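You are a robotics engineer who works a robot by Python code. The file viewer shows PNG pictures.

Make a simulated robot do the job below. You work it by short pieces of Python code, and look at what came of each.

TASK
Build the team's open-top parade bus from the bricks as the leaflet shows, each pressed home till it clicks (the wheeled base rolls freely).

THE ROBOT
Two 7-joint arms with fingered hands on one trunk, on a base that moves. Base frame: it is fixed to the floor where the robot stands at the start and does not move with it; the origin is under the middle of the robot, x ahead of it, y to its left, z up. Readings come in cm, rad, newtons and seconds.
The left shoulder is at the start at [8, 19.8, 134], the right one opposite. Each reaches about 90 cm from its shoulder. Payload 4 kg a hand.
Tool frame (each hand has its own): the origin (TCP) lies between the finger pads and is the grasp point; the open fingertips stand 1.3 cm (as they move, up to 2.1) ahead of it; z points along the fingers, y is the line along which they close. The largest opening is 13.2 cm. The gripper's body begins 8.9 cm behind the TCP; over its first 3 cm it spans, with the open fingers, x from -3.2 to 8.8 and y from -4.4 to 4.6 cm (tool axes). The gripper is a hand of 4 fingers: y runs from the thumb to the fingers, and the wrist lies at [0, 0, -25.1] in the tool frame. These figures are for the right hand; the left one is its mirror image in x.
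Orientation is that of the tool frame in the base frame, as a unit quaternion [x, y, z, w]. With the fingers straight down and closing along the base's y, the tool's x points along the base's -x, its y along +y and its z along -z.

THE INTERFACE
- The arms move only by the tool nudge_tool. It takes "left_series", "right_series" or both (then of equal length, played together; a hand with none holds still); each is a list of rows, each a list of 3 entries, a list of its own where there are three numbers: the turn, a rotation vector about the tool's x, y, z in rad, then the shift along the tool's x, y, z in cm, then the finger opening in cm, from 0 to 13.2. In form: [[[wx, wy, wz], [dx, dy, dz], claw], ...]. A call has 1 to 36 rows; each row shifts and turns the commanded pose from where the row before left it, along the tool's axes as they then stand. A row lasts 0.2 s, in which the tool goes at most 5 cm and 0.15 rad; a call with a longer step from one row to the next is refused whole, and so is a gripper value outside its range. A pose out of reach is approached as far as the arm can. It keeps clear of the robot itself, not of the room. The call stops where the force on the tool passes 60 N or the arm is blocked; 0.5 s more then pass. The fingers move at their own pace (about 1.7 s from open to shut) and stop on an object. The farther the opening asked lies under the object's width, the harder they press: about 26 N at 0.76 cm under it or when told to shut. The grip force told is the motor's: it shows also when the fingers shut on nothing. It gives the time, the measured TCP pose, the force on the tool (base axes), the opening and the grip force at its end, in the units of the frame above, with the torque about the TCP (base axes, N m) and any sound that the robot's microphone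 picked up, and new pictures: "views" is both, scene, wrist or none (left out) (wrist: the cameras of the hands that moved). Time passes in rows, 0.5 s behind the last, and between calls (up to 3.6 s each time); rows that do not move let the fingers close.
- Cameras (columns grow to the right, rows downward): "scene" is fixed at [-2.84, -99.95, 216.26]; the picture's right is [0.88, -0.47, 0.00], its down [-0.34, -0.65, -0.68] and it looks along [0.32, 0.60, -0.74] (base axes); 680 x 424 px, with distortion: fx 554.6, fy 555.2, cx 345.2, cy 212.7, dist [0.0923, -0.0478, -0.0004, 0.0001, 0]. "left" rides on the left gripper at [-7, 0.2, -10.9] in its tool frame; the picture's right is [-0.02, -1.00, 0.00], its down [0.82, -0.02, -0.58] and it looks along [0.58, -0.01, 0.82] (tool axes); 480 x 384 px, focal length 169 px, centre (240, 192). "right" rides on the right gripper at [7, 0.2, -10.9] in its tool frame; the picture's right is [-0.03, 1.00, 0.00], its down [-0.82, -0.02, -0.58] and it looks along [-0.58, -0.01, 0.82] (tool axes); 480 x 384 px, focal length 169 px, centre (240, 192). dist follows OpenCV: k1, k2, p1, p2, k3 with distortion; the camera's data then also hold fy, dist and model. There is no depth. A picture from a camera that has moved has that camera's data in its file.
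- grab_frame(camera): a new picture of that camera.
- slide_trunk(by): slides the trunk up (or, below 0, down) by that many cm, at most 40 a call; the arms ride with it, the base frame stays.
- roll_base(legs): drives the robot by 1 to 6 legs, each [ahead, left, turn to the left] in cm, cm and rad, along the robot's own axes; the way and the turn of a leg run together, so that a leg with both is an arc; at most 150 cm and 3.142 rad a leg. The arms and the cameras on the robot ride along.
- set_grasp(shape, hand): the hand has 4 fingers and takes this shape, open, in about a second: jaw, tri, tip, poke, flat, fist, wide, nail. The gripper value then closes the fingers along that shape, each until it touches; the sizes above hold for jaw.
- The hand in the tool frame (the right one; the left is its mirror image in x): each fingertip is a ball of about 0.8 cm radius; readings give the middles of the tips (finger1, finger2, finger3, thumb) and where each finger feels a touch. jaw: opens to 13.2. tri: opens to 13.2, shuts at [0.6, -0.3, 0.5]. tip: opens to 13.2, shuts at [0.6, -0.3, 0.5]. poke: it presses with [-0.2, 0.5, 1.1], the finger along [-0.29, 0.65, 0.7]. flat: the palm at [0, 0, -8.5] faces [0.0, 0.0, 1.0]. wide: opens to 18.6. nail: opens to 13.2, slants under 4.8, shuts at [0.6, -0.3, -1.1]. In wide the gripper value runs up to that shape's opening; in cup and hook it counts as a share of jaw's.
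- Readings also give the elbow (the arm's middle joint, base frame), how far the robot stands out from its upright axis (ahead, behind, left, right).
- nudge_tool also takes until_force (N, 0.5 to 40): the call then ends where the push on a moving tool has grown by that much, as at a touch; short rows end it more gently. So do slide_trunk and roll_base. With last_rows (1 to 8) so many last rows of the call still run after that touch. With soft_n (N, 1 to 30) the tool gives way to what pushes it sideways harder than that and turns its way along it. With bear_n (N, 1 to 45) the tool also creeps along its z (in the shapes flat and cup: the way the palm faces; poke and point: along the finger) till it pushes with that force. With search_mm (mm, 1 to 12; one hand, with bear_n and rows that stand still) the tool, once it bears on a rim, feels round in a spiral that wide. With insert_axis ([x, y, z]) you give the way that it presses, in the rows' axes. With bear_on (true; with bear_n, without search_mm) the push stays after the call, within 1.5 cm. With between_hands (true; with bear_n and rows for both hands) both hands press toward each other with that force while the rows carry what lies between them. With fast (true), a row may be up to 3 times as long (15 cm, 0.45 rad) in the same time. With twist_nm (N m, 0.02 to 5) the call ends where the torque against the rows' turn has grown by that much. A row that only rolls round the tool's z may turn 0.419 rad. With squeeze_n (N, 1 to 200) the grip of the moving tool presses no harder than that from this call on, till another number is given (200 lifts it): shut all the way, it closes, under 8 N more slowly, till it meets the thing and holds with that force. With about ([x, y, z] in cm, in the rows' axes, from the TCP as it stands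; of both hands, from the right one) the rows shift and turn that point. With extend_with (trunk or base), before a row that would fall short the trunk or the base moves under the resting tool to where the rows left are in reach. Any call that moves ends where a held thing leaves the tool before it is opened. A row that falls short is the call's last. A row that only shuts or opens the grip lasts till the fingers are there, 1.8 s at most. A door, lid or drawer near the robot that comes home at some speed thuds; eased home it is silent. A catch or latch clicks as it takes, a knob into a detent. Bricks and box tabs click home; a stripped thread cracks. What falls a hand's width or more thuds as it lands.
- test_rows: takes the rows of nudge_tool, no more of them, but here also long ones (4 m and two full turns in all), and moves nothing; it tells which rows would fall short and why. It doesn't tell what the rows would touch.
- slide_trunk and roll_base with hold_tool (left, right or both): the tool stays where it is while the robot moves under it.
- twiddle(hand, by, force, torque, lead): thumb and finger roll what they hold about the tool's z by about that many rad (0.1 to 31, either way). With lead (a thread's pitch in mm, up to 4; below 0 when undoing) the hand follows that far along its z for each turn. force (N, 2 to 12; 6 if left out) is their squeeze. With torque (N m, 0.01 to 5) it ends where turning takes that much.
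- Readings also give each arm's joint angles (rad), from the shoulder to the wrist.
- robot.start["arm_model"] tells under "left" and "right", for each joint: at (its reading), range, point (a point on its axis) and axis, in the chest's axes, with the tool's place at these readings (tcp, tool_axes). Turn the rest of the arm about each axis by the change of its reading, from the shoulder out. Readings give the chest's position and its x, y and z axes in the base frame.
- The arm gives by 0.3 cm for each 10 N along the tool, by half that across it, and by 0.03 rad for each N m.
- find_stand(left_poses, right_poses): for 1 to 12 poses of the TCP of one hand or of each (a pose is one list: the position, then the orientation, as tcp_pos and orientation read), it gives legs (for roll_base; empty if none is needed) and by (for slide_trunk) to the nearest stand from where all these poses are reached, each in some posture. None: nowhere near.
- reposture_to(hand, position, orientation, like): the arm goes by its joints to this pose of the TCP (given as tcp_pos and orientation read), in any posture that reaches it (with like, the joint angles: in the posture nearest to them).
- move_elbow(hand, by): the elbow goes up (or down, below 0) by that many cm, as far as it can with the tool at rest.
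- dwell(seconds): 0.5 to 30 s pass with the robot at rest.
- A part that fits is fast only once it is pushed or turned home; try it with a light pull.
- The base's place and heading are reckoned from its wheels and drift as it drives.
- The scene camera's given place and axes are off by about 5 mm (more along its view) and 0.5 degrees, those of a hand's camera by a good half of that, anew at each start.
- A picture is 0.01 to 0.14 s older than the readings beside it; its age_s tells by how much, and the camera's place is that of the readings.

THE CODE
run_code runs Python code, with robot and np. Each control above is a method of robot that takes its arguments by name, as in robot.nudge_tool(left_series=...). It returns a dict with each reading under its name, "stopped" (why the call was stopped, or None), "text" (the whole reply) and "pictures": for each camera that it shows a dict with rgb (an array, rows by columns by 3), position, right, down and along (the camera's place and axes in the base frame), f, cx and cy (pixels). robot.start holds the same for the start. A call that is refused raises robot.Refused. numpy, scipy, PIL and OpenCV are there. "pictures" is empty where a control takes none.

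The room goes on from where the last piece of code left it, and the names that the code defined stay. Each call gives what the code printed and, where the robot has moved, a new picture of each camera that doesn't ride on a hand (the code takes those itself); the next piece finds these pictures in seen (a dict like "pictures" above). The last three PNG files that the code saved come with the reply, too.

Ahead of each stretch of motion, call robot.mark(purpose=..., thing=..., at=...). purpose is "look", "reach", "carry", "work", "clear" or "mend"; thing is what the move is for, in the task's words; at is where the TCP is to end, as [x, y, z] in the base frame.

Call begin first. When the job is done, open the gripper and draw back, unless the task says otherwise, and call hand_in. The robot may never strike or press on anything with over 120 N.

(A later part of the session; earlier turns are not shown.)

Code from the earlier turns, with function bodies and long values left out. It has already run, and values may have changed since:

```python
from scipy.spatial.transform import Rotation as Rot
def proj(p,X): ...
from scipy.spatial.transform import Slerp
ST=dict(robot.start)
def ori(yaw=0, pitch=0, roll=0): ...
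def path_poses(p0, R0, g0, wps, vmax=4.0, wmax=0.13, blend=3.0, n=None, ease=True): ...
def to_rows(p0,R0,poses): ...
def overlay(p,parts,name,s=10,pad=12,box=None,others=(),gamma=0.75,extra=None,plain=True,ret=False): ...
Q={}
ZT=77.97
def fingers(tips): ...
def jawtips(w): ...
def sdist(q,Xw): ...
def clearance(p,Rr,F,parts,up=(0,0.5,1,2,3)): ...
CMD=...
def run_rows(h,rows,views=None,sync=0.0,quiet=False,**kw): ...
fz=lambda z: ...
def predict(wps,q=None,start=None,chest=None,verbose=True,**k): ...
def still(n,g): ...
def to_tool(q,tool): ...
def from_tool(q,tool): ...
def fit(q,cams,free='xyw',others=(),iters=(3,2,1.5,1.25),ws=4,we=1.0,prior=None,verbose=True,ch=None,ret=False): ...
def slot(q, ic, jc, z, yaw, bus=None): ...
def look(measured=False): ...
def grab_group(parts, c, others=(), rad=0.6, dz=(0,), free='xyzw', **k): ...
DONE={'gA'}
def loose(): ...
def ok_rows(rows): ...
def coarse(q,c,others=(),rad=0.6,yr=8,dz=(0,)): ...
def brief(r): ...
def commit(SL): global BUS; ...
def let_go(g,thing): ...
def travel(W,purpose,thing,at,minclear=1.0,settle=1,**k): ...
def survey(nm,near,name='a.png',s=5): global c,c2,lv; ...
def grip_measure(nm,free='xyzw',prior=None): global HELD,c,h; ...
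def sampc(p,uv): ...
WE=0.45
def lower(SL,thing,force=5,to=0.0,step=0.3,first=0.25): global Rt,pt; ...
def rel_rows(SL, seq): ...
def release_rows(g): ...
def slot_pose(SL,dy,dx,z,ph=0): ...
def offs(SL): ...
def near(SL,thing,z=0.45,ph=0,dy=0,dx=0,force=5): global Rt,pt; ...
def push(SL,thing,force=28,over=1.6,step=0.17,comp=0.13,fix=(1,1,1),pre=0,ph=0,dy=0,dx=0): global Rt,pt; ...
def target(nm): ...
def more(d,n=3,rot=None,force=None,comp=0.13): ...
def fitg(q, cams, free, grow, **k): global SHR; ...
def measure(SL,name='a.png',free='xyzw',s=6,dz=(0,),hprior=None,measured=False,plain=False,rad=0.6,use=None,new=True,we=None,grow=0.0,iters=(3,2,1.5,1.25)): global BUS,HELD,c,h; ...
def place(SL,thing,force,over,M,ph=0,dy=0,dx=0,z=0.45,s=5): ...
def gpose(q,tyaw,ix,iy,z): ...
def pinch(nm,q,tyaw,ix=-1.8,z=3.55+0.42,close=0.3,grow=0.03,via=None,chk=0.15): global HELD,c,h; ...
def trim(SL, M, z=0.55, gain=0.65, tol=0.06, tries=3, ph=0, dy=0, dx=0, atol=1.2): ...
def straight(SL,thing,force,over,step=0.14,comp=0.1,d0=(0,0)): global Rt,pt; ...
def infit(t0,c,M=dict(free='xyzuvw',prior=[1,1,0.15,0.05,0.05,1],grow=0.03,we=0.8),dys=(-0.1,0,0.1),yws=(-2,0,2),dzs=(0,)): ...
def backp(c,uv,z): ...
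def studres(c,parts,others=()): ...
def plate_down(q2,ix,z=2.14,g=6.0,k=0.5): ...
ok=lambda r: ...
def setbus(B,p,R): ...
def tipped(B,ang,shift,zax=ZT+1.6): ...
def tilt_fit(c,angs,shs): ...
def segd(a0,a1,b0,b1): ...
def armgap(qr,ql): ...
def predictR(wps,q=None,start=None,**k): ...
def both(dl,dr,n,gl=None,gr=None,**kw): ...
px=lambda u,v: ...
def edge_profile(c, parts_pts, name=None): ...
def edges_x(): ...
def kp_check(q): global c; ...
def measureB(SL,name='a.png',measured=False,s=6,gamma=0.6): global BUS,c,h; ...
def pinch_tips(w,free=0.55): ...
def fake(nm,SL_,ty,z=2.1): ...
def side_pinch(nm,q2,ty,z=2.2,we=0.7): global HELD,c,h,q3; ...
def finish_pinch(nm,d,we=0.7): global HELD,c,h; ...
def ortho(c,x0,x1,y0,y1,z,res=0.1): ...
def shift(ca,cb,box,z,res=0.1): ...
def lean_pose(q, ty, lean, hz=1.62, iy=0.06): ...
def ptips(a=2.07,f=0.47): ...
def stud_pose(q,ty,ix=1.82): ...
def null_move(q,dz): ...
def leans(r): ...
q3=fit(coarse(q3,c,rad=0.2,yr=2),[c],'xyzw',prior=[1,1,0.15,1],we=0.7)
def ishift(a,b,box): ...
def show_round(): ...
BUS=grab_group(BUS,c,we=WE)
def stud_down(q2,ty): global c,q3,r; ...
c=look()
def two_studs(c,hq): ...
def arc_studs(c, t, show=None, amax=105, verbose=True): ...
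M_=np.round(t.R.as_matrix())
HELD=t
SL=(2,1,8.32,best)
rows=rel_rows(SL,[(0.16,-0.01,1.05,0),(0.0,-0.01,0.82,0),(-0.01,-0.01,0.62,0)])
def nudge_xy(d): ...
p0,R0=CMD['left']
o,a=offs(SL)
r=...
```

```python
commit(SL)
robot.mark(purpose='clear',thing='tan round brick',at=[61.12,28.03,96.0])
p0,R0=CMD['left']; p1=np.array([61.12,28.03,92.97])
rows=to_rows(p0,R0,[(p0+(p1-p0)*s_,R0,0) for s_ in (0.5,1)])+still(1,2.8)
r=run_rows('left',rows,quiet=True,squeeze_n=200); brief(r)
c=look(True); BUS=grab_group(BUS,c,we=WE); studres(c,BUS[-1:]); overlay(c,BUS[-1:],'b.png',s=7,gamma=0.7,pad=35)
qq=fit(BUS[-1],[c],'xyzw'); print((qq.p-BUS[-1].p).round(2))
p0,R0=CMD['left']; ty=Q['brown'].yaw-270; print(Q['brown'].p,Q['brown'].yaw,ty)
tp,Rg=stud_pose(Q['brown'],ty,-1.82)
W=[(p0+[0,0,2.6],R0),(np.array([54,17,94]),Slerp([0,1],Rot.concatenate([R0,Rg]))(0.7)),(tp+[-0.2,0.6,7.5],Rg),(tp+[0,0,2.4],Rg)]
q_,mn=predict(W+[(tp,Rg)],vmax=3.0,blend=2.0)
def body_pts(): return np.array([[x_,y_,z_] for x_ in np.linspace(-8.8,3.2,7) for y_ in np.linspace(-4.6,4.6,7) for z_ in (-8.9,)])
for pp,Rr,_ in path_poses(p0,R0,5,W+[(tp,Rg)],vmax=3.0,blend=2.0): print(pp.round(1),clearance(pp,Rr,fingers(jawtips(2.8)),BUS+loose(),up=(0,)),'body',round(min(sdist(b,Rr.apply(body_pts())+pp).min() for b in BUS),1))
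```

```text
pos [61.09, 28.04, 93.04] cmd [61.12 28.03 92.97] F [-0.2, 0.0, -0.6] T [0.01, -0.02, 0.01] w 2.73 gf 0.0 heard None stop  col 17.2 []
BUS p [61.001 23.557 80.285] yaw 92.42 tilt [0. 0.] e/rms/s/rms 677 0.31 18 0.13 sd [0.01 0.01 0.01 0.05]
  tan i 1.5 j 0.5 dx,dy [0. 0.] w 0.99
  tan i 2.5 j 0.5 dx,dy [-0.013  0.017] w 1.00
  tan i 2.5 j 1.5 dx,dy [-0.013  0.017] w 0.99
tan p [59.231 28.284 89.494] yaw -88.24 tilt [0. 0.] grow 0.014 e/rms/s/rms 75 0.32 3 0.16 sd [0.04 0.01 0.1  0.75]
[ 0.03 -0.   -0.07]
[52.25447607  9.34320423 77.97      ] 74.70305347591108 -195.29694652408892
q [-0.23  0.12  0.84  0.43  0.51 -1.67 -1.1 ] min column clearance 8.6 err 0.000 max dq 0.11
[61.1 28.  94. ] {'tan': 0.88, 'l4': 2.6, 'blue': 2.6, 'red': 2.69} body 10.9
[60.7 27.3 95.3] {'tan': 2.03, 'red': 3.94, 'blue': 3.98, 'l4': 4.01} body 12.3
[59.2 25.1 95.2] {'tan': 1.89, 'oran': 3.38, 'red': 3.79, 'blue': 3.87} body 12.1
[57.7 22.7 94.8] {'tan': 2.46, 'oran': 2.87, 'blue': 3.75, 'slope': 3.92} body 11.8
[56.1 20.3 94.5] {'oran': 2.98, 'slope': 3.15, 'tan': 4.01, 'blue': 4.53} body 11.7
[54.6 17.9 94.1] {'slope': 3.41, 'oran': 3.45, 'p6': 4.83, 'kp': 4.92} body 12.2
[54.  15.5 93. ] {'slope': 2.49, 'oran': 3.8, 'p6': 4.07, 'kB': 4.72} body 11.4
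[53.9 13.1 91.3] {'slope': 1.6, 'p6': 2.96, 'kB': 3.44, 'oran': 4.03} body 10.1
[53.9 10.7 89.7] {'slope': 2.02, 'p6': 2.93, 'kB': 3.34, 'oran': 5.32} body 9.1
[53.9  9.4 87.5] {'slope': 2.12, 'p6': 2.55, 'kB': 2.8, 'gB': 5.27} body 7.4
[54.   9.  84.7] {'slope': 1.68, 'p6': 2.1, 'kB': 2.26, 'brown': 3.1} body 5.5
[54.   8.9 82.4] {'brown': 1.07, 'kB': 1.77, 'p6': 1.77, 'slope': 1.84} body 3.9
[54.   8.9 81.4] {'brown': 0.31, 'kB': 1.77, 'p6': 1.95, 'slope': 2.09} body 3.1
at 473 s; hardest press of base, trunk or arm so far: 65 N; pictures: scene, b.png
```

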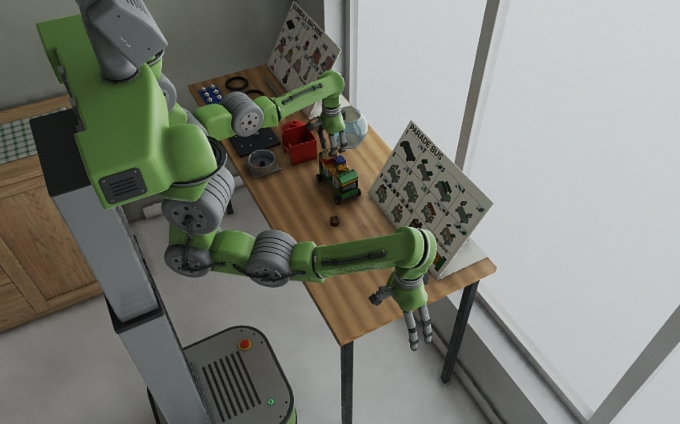

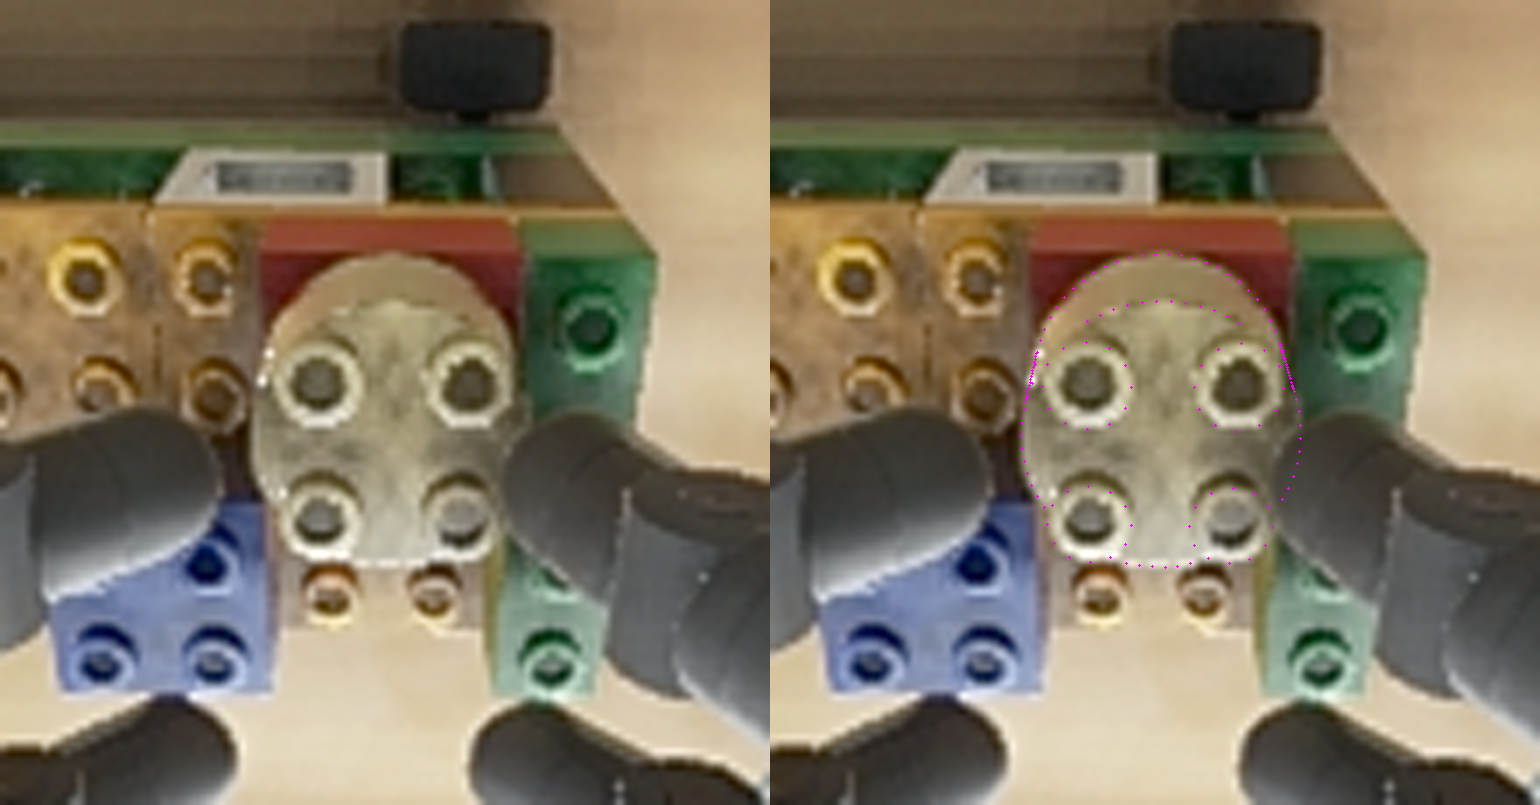

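```python
W=[(p0+[0,0,2.8],R0),(np.array([53,16.5,94.2]),Slerp([0,1],Rot.concatenate([R0,Rg]))(0.75)),(tp+[-0.6,0.2,7.5],Rg),(tp+[0,0,2.4],Rg)]
print(min(min(clearance(pp,Rr,fingers(jawtips(2.8)),BUS,up=(0,)).values(),default=9) for pp,Rr,_ in path_poses(p0,R0,5,W,vmax=3.0,blend=2.0)[1:]))
r=travel(W,'reach','brown round brick',tp,vmax=3.0,blend=2.0,minclear=2.0); print(leans(r))
c=look(); q2=fit(coarse(Q['brown'],c,rad=0.6,yr=6),[c],'xyzw',prior=[1,1,0.15,1],we=0.7); print(to_tool(q2,c['tool']).p.round(2),'table by readings %.2f'%(r['left_tcp_pos'][2]-ZT)); overlay(c,[q2],'a.png',s=8,pad=25,gamma=0.6)
```

```text
1.77
q [-0.23  0.08  0.93  0.45  0.54 -1.75 -1.07] min column clearance 7.9 err 0.000 max dq 0.11
pos [53.94, 9.0, 83.97] cmd [54.    8.94 83.86] F [0.0, 0.1, -1.0] T [-0.01, -0.02, 0.0] w 2.85 gf 0.1 heard None stop  col 10.2 []
[]
brown p [52.061  9.357 77.982] yaw 75.21 tilt [0. 0.] grow 0.008 e/rms/s/rms 86 0.17 4 0.09 sd [0.03 0.01 0.1  0.48]
[-1.98  0.11  5.88] table by readings 6.00
at 476 s; hardest press of base, trunk or arm so far: 65 N; pictures: scene, a.png
```

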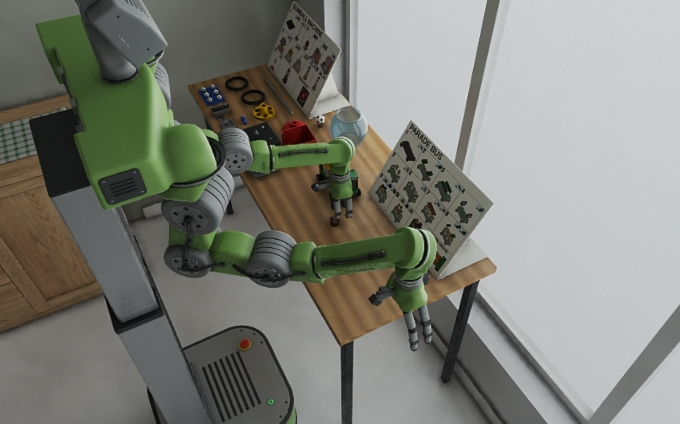

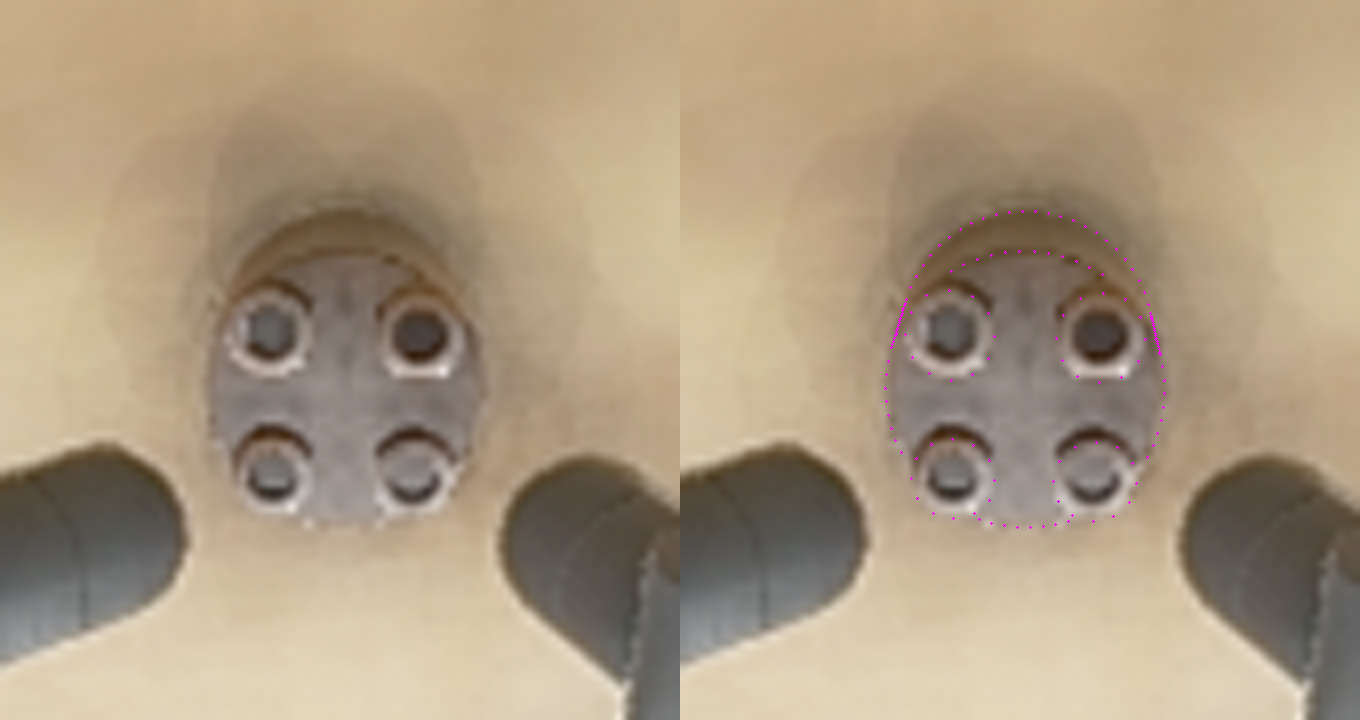

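```python
q2.p[2]=ZT-0.05
print(stud_down(q2,q2.yaw-270))
```

```text
pos [53.88, 8.9, 81.37] cmd [53.82  8.87 81.38] F [0.2, -0.4, -0.4] T [0.01, 0.02, 0.01] w 2.85 gf 0.0 heard None stop  col 10.7 []
brown p [52.049  9.349 78.125] yaw 75.21 tilt [0. 0.] grow -0.008 e/rms/s/rms 63 0.16 4 0.11 sd [0.04 0.01 0.1  0.58]
[-1.83 -0.01  3.25] table by readings 3.40
pos [53.86, 8.84, 81.48] cmd [53.82  8.87 81.38] F [-0.5, -0.6, 4.2] T [0.02, 0.08, -0.04] w 0.01 gf 5.4 heard None stop  col 10.8 []
   touch [[-1.65, 1.08, 1.4], None, None, [-1.92, -1.05, 1.4]]
[[-1.85, 1.21, 0.7], [1.76, 0.77, 0.65], [1.79, -0.52, 0.57], [-1.92, -0.98, 0.6]]
True
at 479 s; hardest press of base, trunk or arm so far: 65 N; pictures: scene, a.png
```

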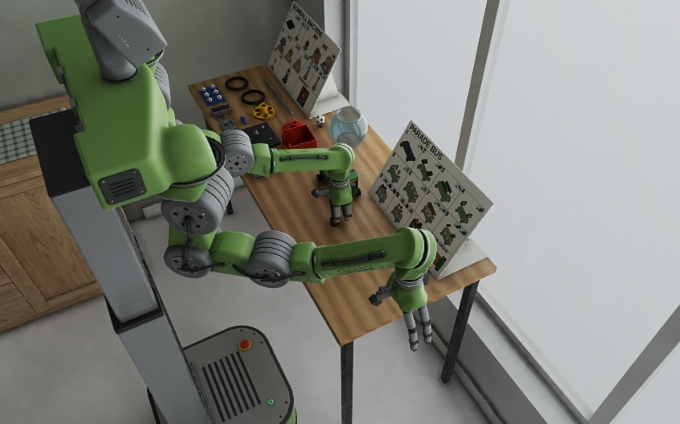

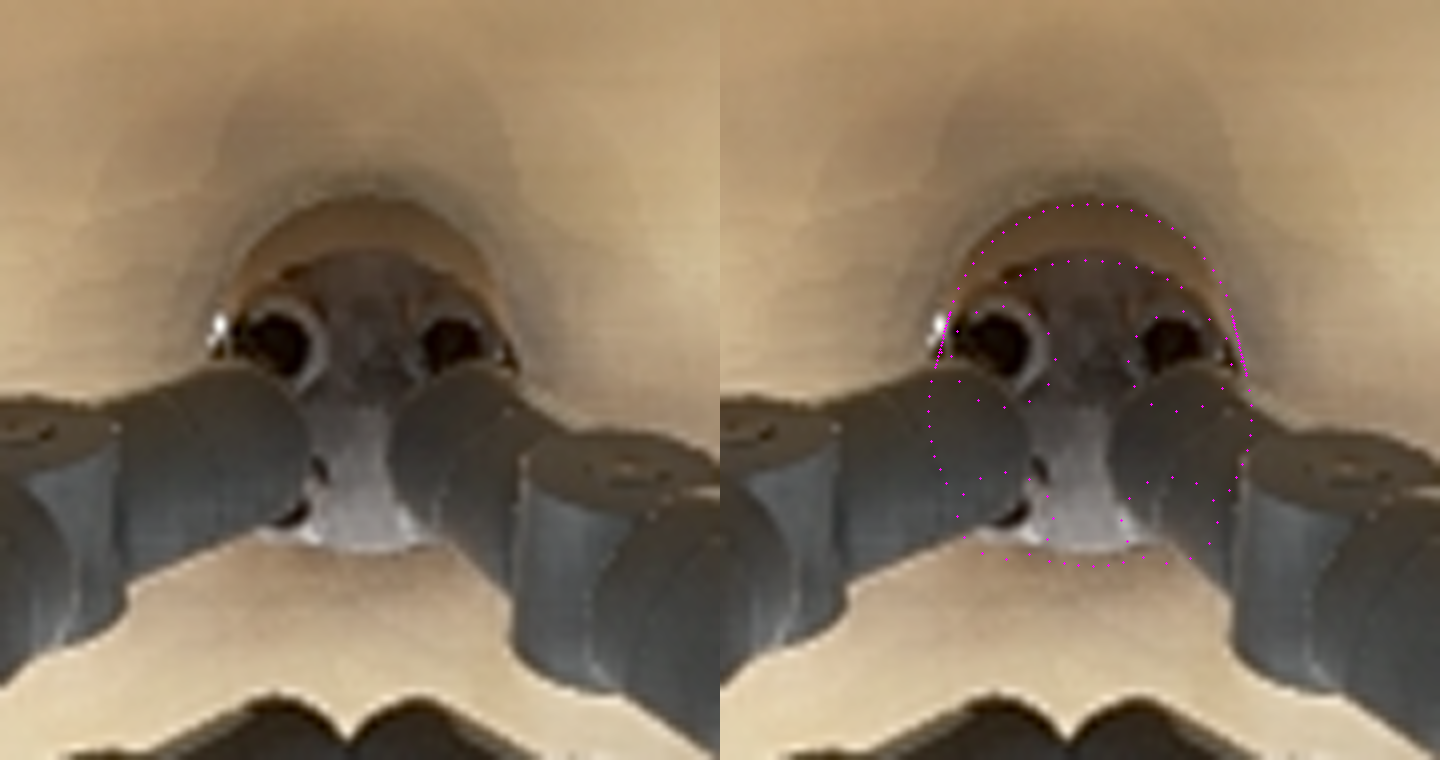

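```python
robot.mark(purpose='carry',thing='brown round brick',at=[float(x) for x in stud_pose(slot(Q['brown'],4,3,8.32,0),-177.6,-1.82)[0]])
ca=c
r=run_rows('left',still(1,0),quiet=True,squeeze_n=13); brief(r); print(r['left_fingertips'])
p0,R0=CMD['left']
poses=[(p0+d,R0,0) for d in np.array([[0,0,0.25],[0,0,0.6],[-0.05,0,1.0],[-0.15,0,1.3]])]
r=run_rows('left',to_rows(p0,R0,poses),quiet=True); brief(r); print(r['left_fingertips'],leans(r))
c=look(); t=to_tool(q3,(p0,R0)); t.p=np.array([-1.84,0.05,3.5]); h=from_tool(t,c['tool'])
hk=fitg(h,[c],'xyzuv',0.005,prior=[1,1,0.06,0.04,0.04],we=0.8); tt=to_tool(hk,c['tool']); print(tt.p.round(2))
overlay(c,[hk],'a.png',s=10,pad=25,gamma=0.6); u=proj(c,hk.W([[0,0,1.5]]))[0].astype(int); box=(u[0]-15,u[1]-22,u[0]+15,u[1]-2); print(ishift(ca,c,box)); arc_studs(c,t)
```

```text
pos [53.83, 8.88, 81.39] cmd [53.82  8.87 81.38] F [0.6, -0.5, 2.3] T [0.0, 0.01, 0.0] w 0.04 gf 12.5 heard None stop  col 10.8 []
   touch [[-1.75, 1.14, 1.4], None, None, [-1.9, -1.13, 1.48]]
[[-1.79, 1.16, 0.57], [1.85, 0.6, 0.5], [1.86, -0.38, 0.49], [-1.92, -0.98, 0.6]]
pos [53.85, 8.98, 82.52] cmd [53.67  8.87 82.68] F [-0.2, 1.1, 0.0] T [-0.01, 0.01, -0.01] w 0.03 gf 13.3 heard None stop  col 10.2 []
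   touch [[-1.79, 1.04, 1.53], None, None, [-1.92, -1.08, 1.38]]
[[-1.79, 1.16, 0.57], [1.85, 0.6, 0.5], [1.86, -0.38, 0.49], [-1.92, -0.98, 0.6]] []
brown p [51.864  9.336 79.17 ] yaw 75.21 tilt [-0.08 -0.65] grow -0.016 e/rms/s/rms 60 0.24 0 0 sd [0.04 0.03 0.07 1.24 0.95]
[-1.86  0.01  3.51]
(array([-0.04,  0.18], dtype=float32), 0.942)
  stud [-2.655 -0.756  1.13 ] score 0.84
  stud [-2.617  0.861  1.13 ] score 0.80
  mid [-2.636  0.052  1.13 ] spacing 1.617 turn -1.3
at 481 s; hardest press of base, trunk or arm so far: 65 N; pictures: scene, a.png
```

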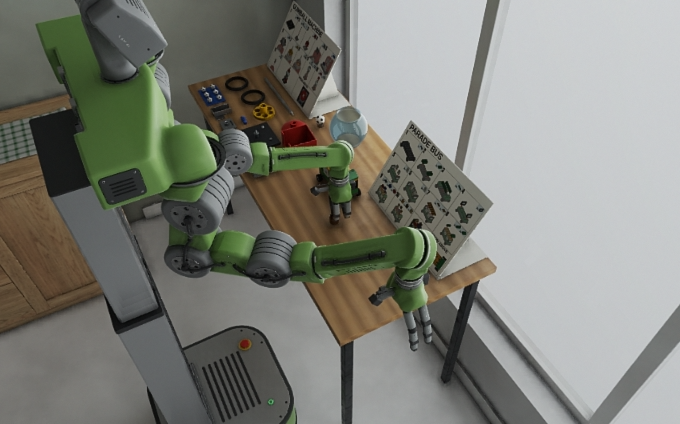

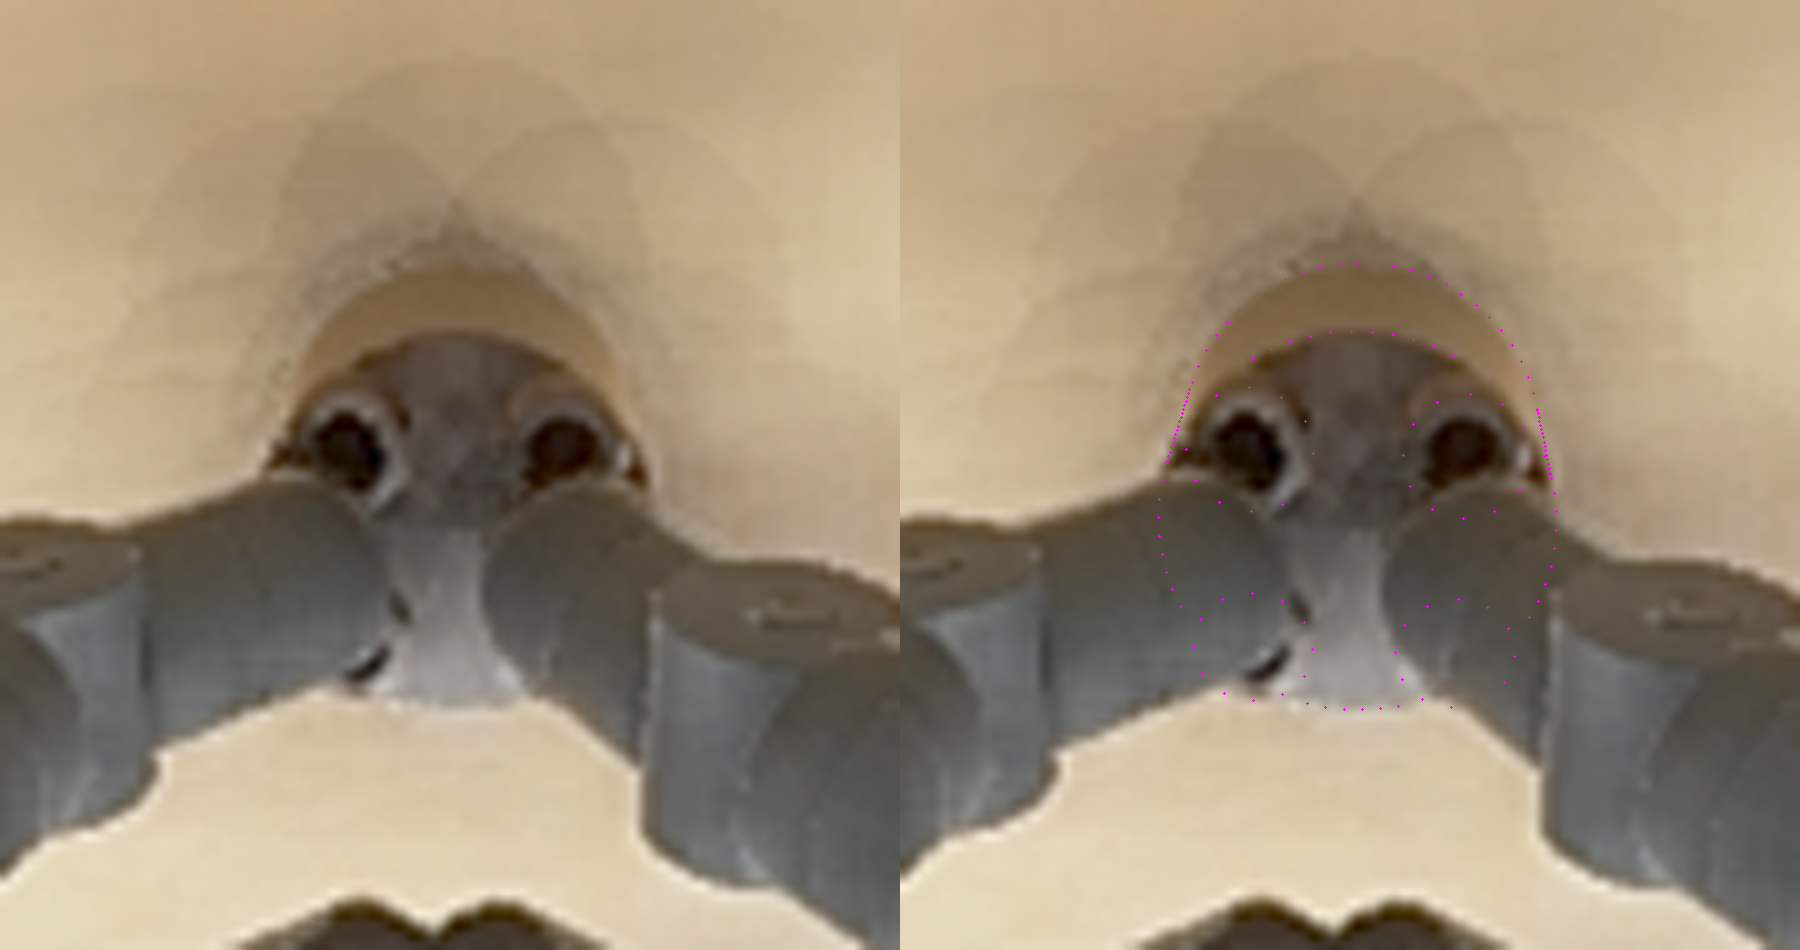

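```python
t.p=np.array([-1.85,0.02,3.51]); M_=np.round(t.R.as_matrix()); t.R=Rot.from_euler('z',-0.8,degrees=True)*Rot.from_matrix(M_)
HELD=t; DONE.add('brown')
best=min((0,90,180,-90),key=lambda y_:(slot_pose((4,3,8.32,y_),0,0,0)[1]*ori(-178).inv()).magnitude()); SL=(4,3,8.32,best)
pt,Rt=slot_pose(SL,0,0,0); print(SL,pt,(Rt*ori(-178).inv()).as_rotvec(degrees=True))
print('closed',clearance(pt,Rt,fingers(ST['left_fingertips']),BUS,up=(-0.15,0,0.5,1,2)),'open',clearance(pt,Rt,fingers(jawtips(2.8)),BUS,up=(0,0.5,1,2)))
p0,R0=CMD['left']
W=[(p0+[-0.2,0,7],R0),(np.array([56,13.5,96.5]),Slerp([0,1],Rot.concatenate([R0,Rt]))(0.5)),(pt+[0,0,5.0],Rt),(pt+[0,0,1.3],Rt)]
mn_=9;mf=9
for pp,Rr,_ in path_poses(p0,R0,5,W,vmax=2.8,blend=2.0)[:-2]:
    hh=from_tool(HELD,(pp,Rr)); K=hh.W([[1.6*np.cos(a),1.6*np.sin(a),0] for a in np.linspace(0,6.28,24)]); mn_=min(mn_,min(sdist(b,K).min() for b in BUS)); mf=min(mf,min(clearance(pp,Rr,fingers(ST['left_fingertips']),BUS,up=(0,)).values(),default=9))
print('least gaps',mn_,mf); assert mn_>1.5 and mf>1.5
r=travel(W,'carry','brown round brick',pt,vmax=2.8,blend=2.0,settle=0,minclear=2); print(leans(r),r['left_fingertips'])
measureB(SL,name=None); show_round(); arc_studs(c,HELD)
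```

```text
(4, 3, 8.32, 0) [64.3801586  25.29581371 93.07504147] [-0.          0.         -0.37736623]
closed {'tan': 1.48, 'blue': 1.53, 'oran': 2.06, 'red': 2.42} open {'tan': 1.29, 'oran': 1.6, 'blue': 1.93, 'red': 2.4}
least gaps 2.128031728011827 2.42
q [ 0.1   0.56  0.74  0.27  0.61 -1.9  -1.03] min column clearance 8.8 err 0.000 max dq 0.10
pos [64.4, 25.51, 94.39] cmd [64.39 25.36 94.38] F [0.3, 0.2, 0.1] T [-0.01, 0.02, -0.01] w 0.03 gf 13.2 heard None stop  col 19.9 []
   touch [[-1.8, 1.1, 1.45], None, None, [-1.86, -1.09, 1.44]]
[] [[-1.79, 1.16, 0.57], [1.85, 0.6, 0.5], [1.86, -0.38, 0.49], [-1.92, -0.98, 0.6]]
BUS p [60.974 23.556 80.27 ] yaw 92.33 tilt [0. 0.] e/rms/s/rms 530 0.35 25 0.15 sd [0.   0.   0.01 0.04]
off slot (base axes)  [0.023 0.07  1.323] rot [0.03 0.1  0.09]
brown p [62.482 25.24  90.864] yaw 92.42 tilt [1.22 0.27] grow -0.006 e/rms/s/rms 64 0.27 0 0 sd [0.03 0.02 0.06 1.04 1.03]
   in hand [-1.9   0.07  3.52]
  stud [-2.643 -0.709  1.14 ] score 0.75
  stud [-2.624  0.861  1.14 ] score 0.88
  mid [-2.633  0.076  1.14 ] spacing 1.570 turn -0.7
at 484 s; hardest press of base, trunk or arm so far: 65 N; pictures: scene, a.png
```

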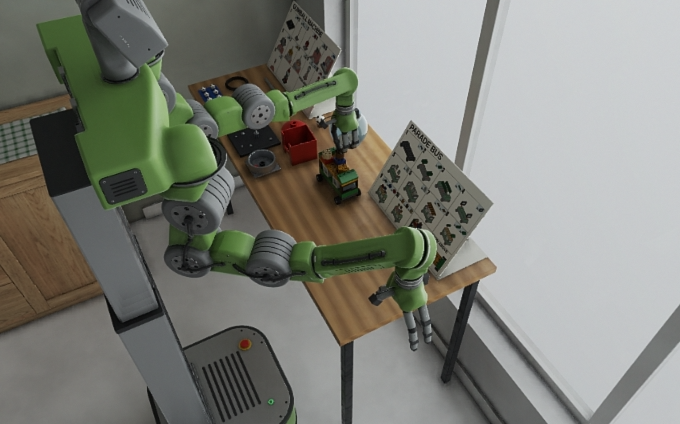

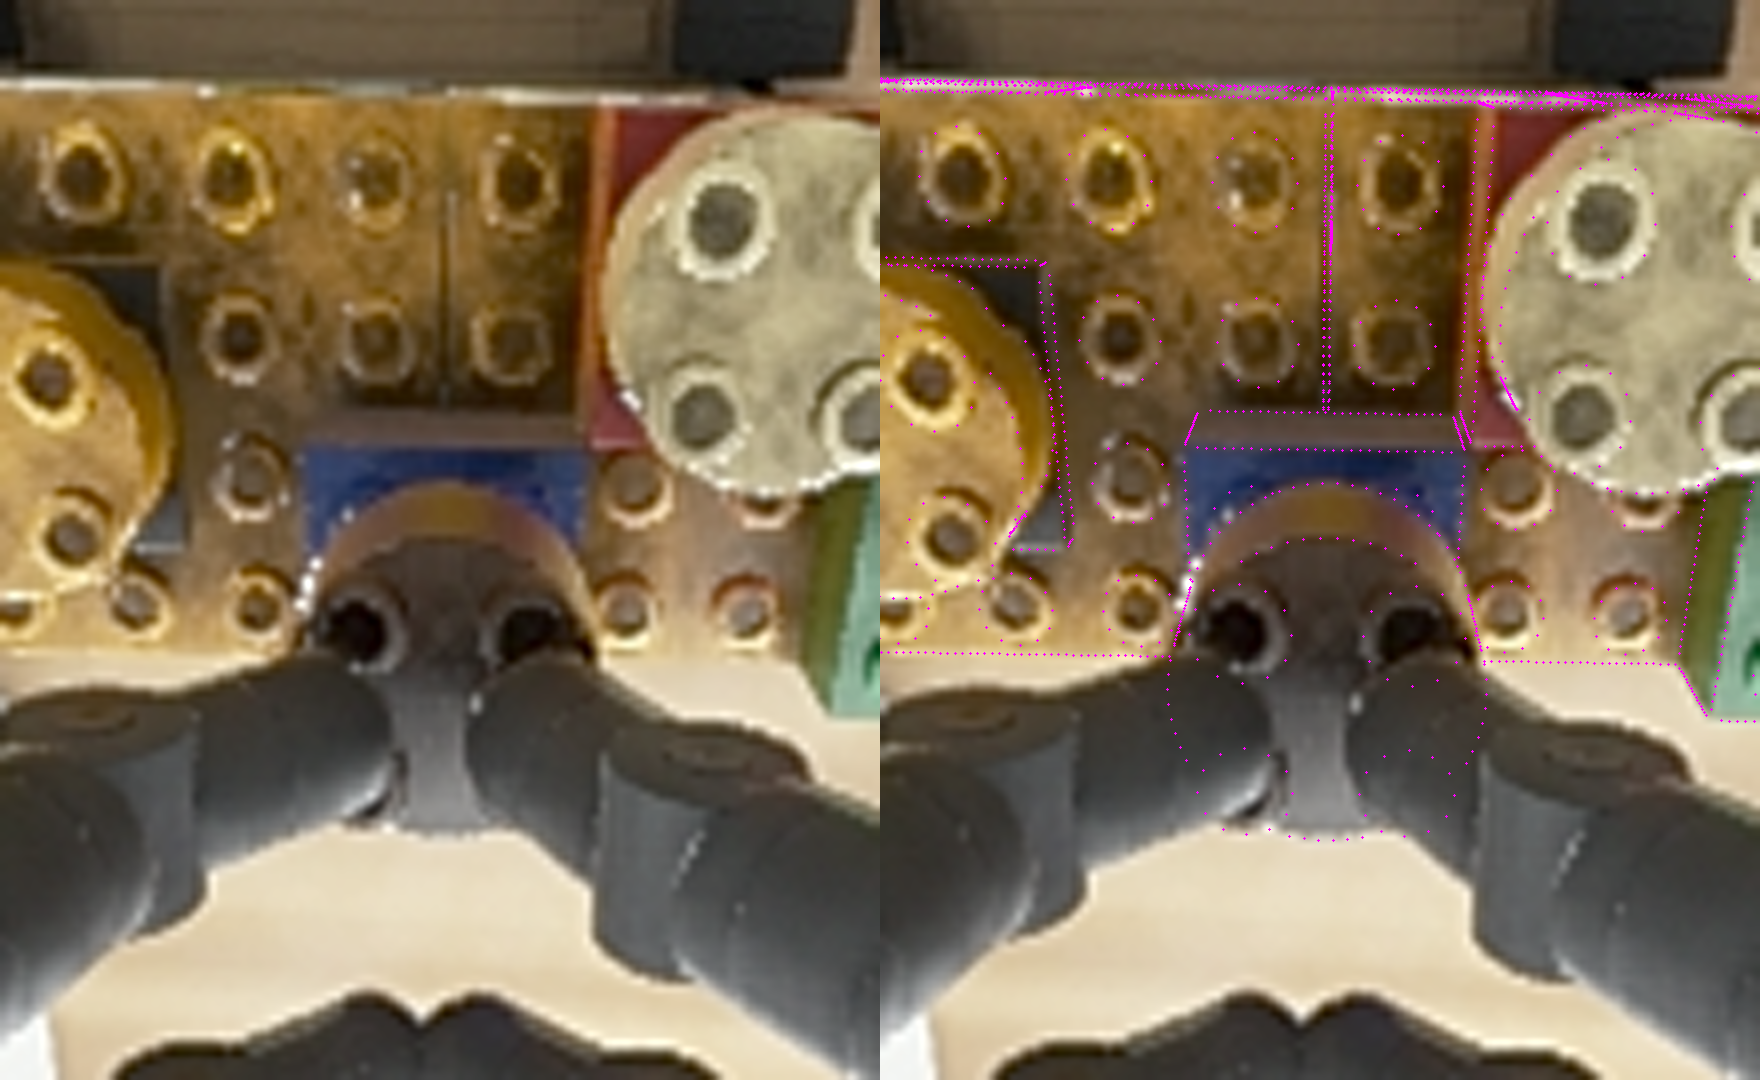

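```python
HELD.p=np.array([-1.865,0.05,3.51])
rows=rel_rows(SL,[(0.02,0,1.05,0),(0.01,0,0.78,0),(0.01,0,0.58,0)])
r=run_rows('left',rows,quiet=True,until_force=3); brief(r)
measureB(SL,name=None); o,a=offs(SL)
if abs(o[0]+0.01)<0.055 and abs(o[1])<0.055:
    r=straight(SL,'brown round brick',force=22,over=1.35,step=0.15,comp=0.24)
    HELD.p=HELD.p+[0,0,-0.15]
    measureB(SL,name=None,measured=True)
show_round()
```

```text
pos [64.52, 25.33, 93.64] cmd [64.37 25.33 93.64] F [0.2, 0.1, -0.3] T [-0.03, 0.01, -0.02] w 0.03 gf 13.1 heard None stop  col 19.9 []
   touch [[-1.73, 1.08, 1.5], None, None, [-1.84, -1.16, 1.45]]
BUS p [60.876 23.601 80.241] yaw 92.29 tilt [0. 0.] e/rms/s/rms 522 0.32 24 0.21 sd [0.   0.   0.01 0.05]
off slot (base axes)  [ 0.096 -0.034  0.608] rot [-0.   -0.    0.05]
brown p [62.477 25.242 90.118] yaw 92.33 tilt [0.96 0.17] grow -0.012 e/rms/s/rms 66 0.27 0 0 sd [0.03 0.02 0.06 1.12 1.1 ]
   in hand [-1.9   0.04  3.52]
at 485 s; hardest press of base, trunk or arm so far: 65 N; pictures: scene, a.png
```

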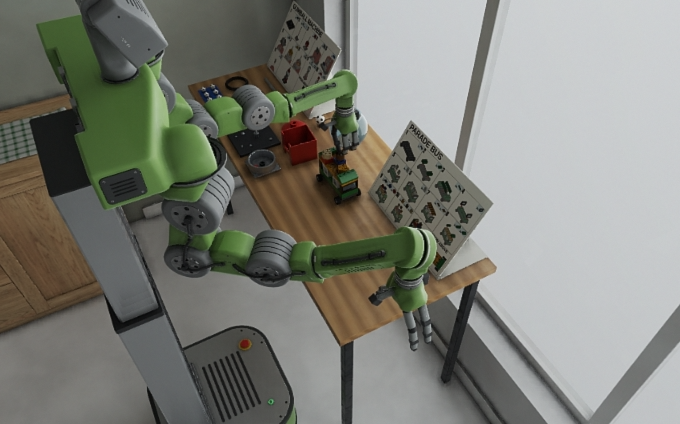

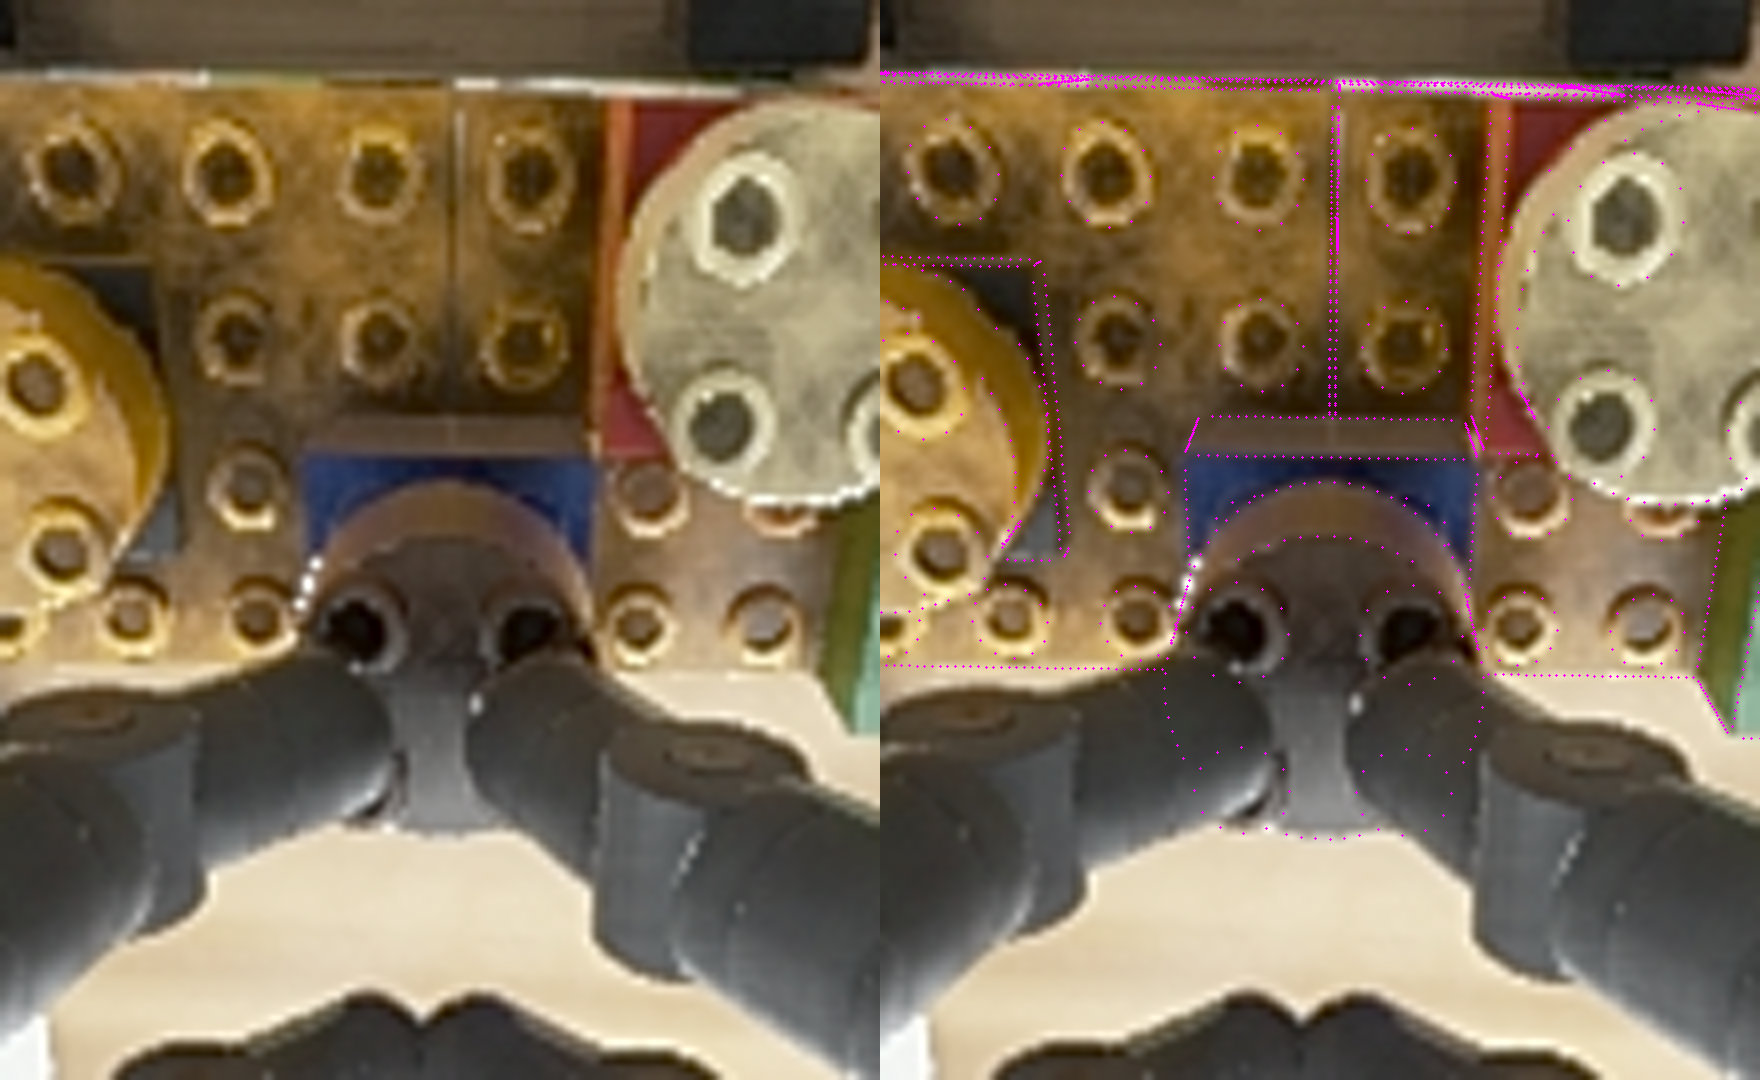

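```python
HELD.p=np.array([-1.875,0.045,3.51]); p0,R0=CMD['left']
r=run_rows('left',to_rows(p0,R0,[(p0+[-0.065,0.02,-0.07],R0,0)]),quiet=True)
measureB(SL,name=None); o,a=offs(SL)
if abs(o[0]+0.01)<0.055 and abs(o[1])<0.055:
    r=straight(SL,'brown round brick',force=22,over=1.35,step=0.15,comp=0.24)
    HELD.p=HELD.p+[0,0,-0.15]
    measureB(SL,name=None,measured=True)
show_round()
```

```text
BUS p [60.898 23.654 80.278] yaw 92.19 tilt [0. 0.] e/rms/s/rms 527 0.36 24 0.22 sd [0.   0.   0.01 0.05]
off slot (base axes)  [-0.003 -0.06   0.502] rot [-0.   -0.    0.14]
brown p [62.418 25.253 90.05 ] yaw 92.33 tilt [0.76 0.04] grow -0.008 e/rms/s/rms 63 0.27 0 0 sd [0.03 0.02 0.06 1.12 1.08]
   in hand [-1.89  0.05  3.52]
at 486 s; hardest press of base, trunk or arm so far: 65 N; pictures: scene, a.png
```

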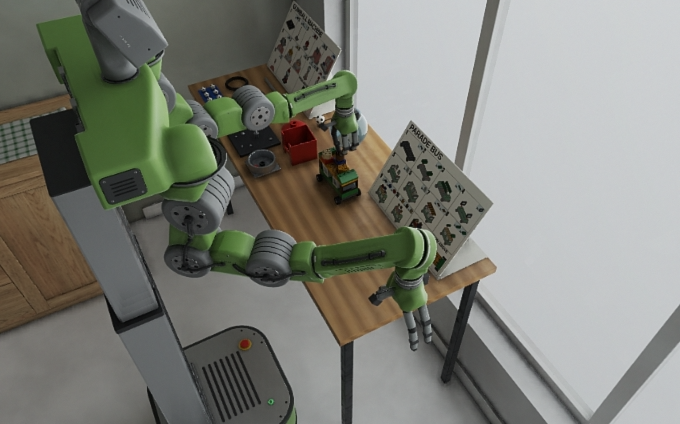

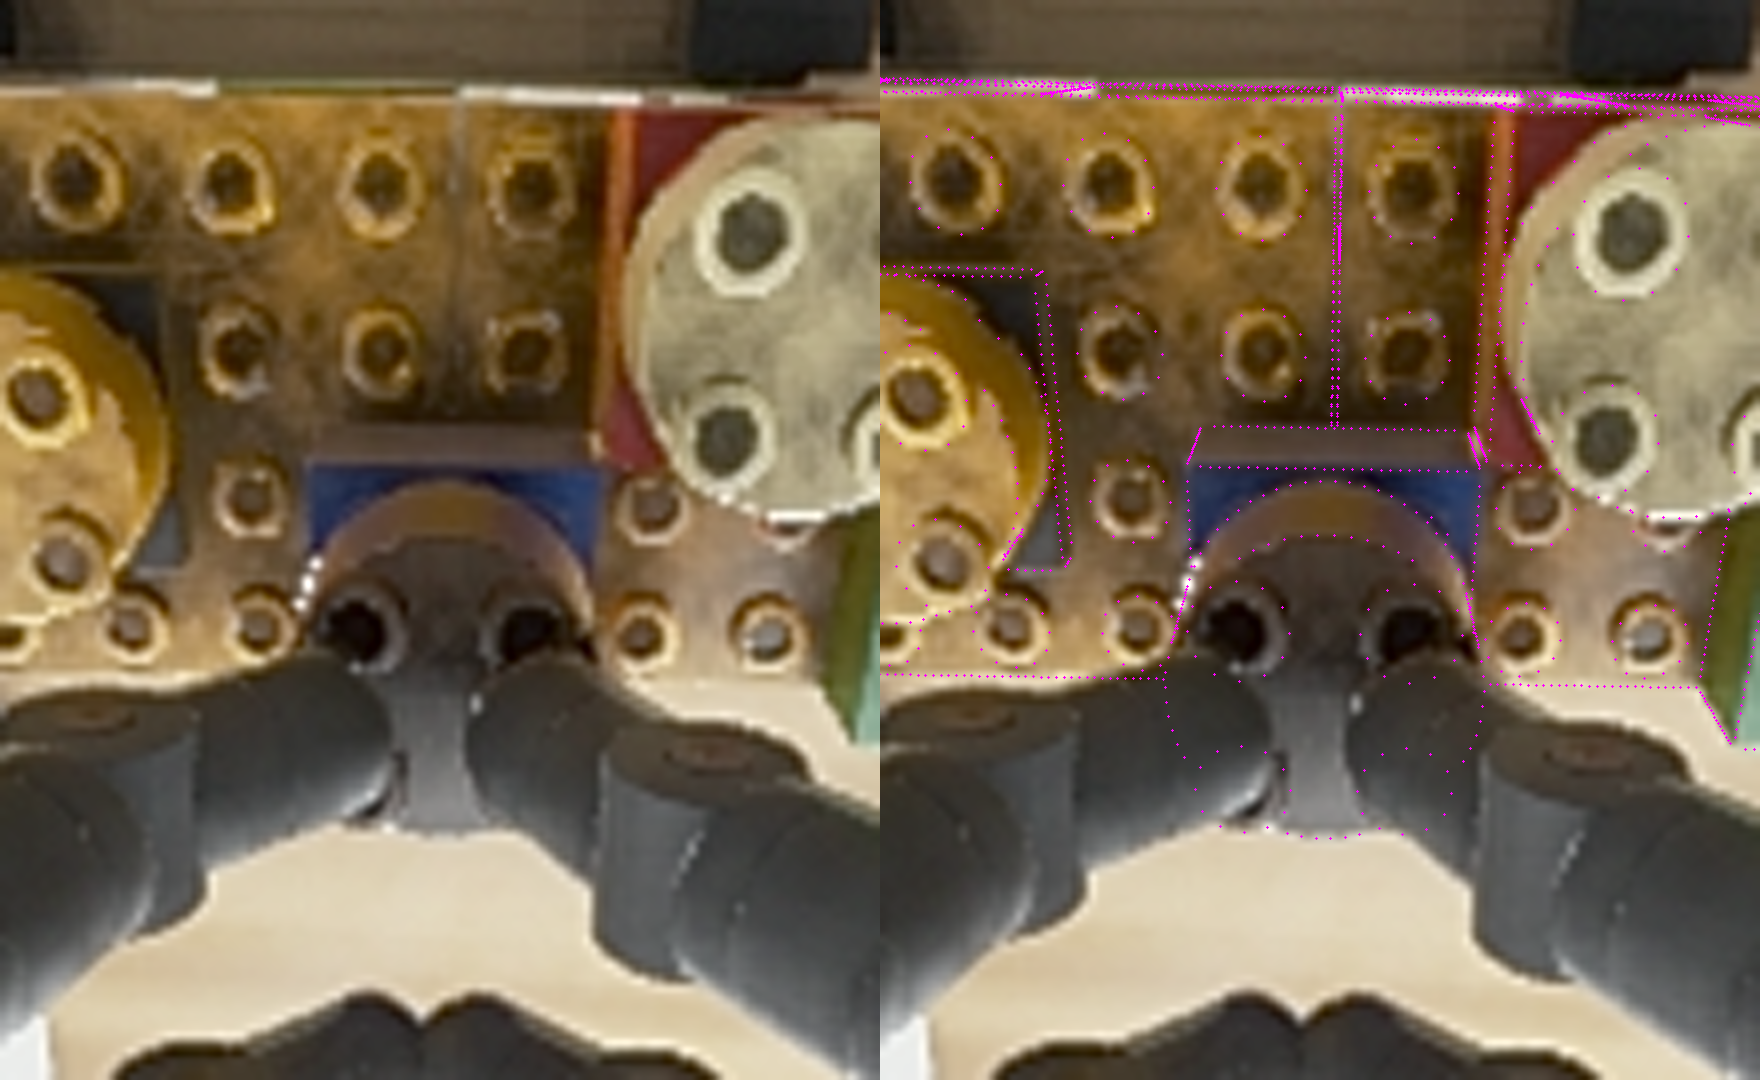

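```python
p0,R0=CMD['left']; ps,_=slot_pose(SL,0,0,0); pt=np.array([p0[0],p0[1]+0.055,ps[2]])
robot.mark(purpose='work',thing='brown round brick',at=[float(x) for x in pt])
rad=(pt-[8,19.8,0])*[1,1,0]; rad/=np.linalg.norm(rad)
poses=[(pt+[0,0,zz]-rad*0.24*max(0,0.1-zz),R0,0) for zz in np.r_[0.48,np.linspace(0.38,-1.35,13)]]
r=run_rows('left',to_rows(p0,R0,poses),until_force=22,quiet=True); brief(r)
HELD.p=HELD.p+[0,0,-0.15]
measureB(SL,name=None,measured=True); show_round()
```

```text
pos [64.52, 25.31, 93.1] cmd [63.96 25.37 91.72] F [0.0, 0.4, 20.6] T [0.0, 0.37, 0.02] w 0.1 gf 13.5 heard click stop  col 20.2 []
   touch [[-1.86, 1.07, 1.52], None, None, [-1.93, -1.06, 1.4]]
BUS p [61.15  23.575 80.357] yaw 92.35 tilt [0. 0.] e/rms/s/rms 512 0.38 24 0.26 sd [0.   0.   0.01 0.04]
off slot (base axes)  [-0.029 -0.026  0.099] rot [ 0.   -0.11  0.02]
brown p [62.611 25.209 89.724] yaw 92.37 tilt [0.53 0.66] grow -0.025 e/rms/s/rms 64 0.21 0 0 sd [0.04 0.03 0.07 1.1  1.29]
   in hand [-1.92  0.05  3.37]
at 489 s; hardest press of base, trunk or arm so far: 65 N; pictures: scene, a.png
```

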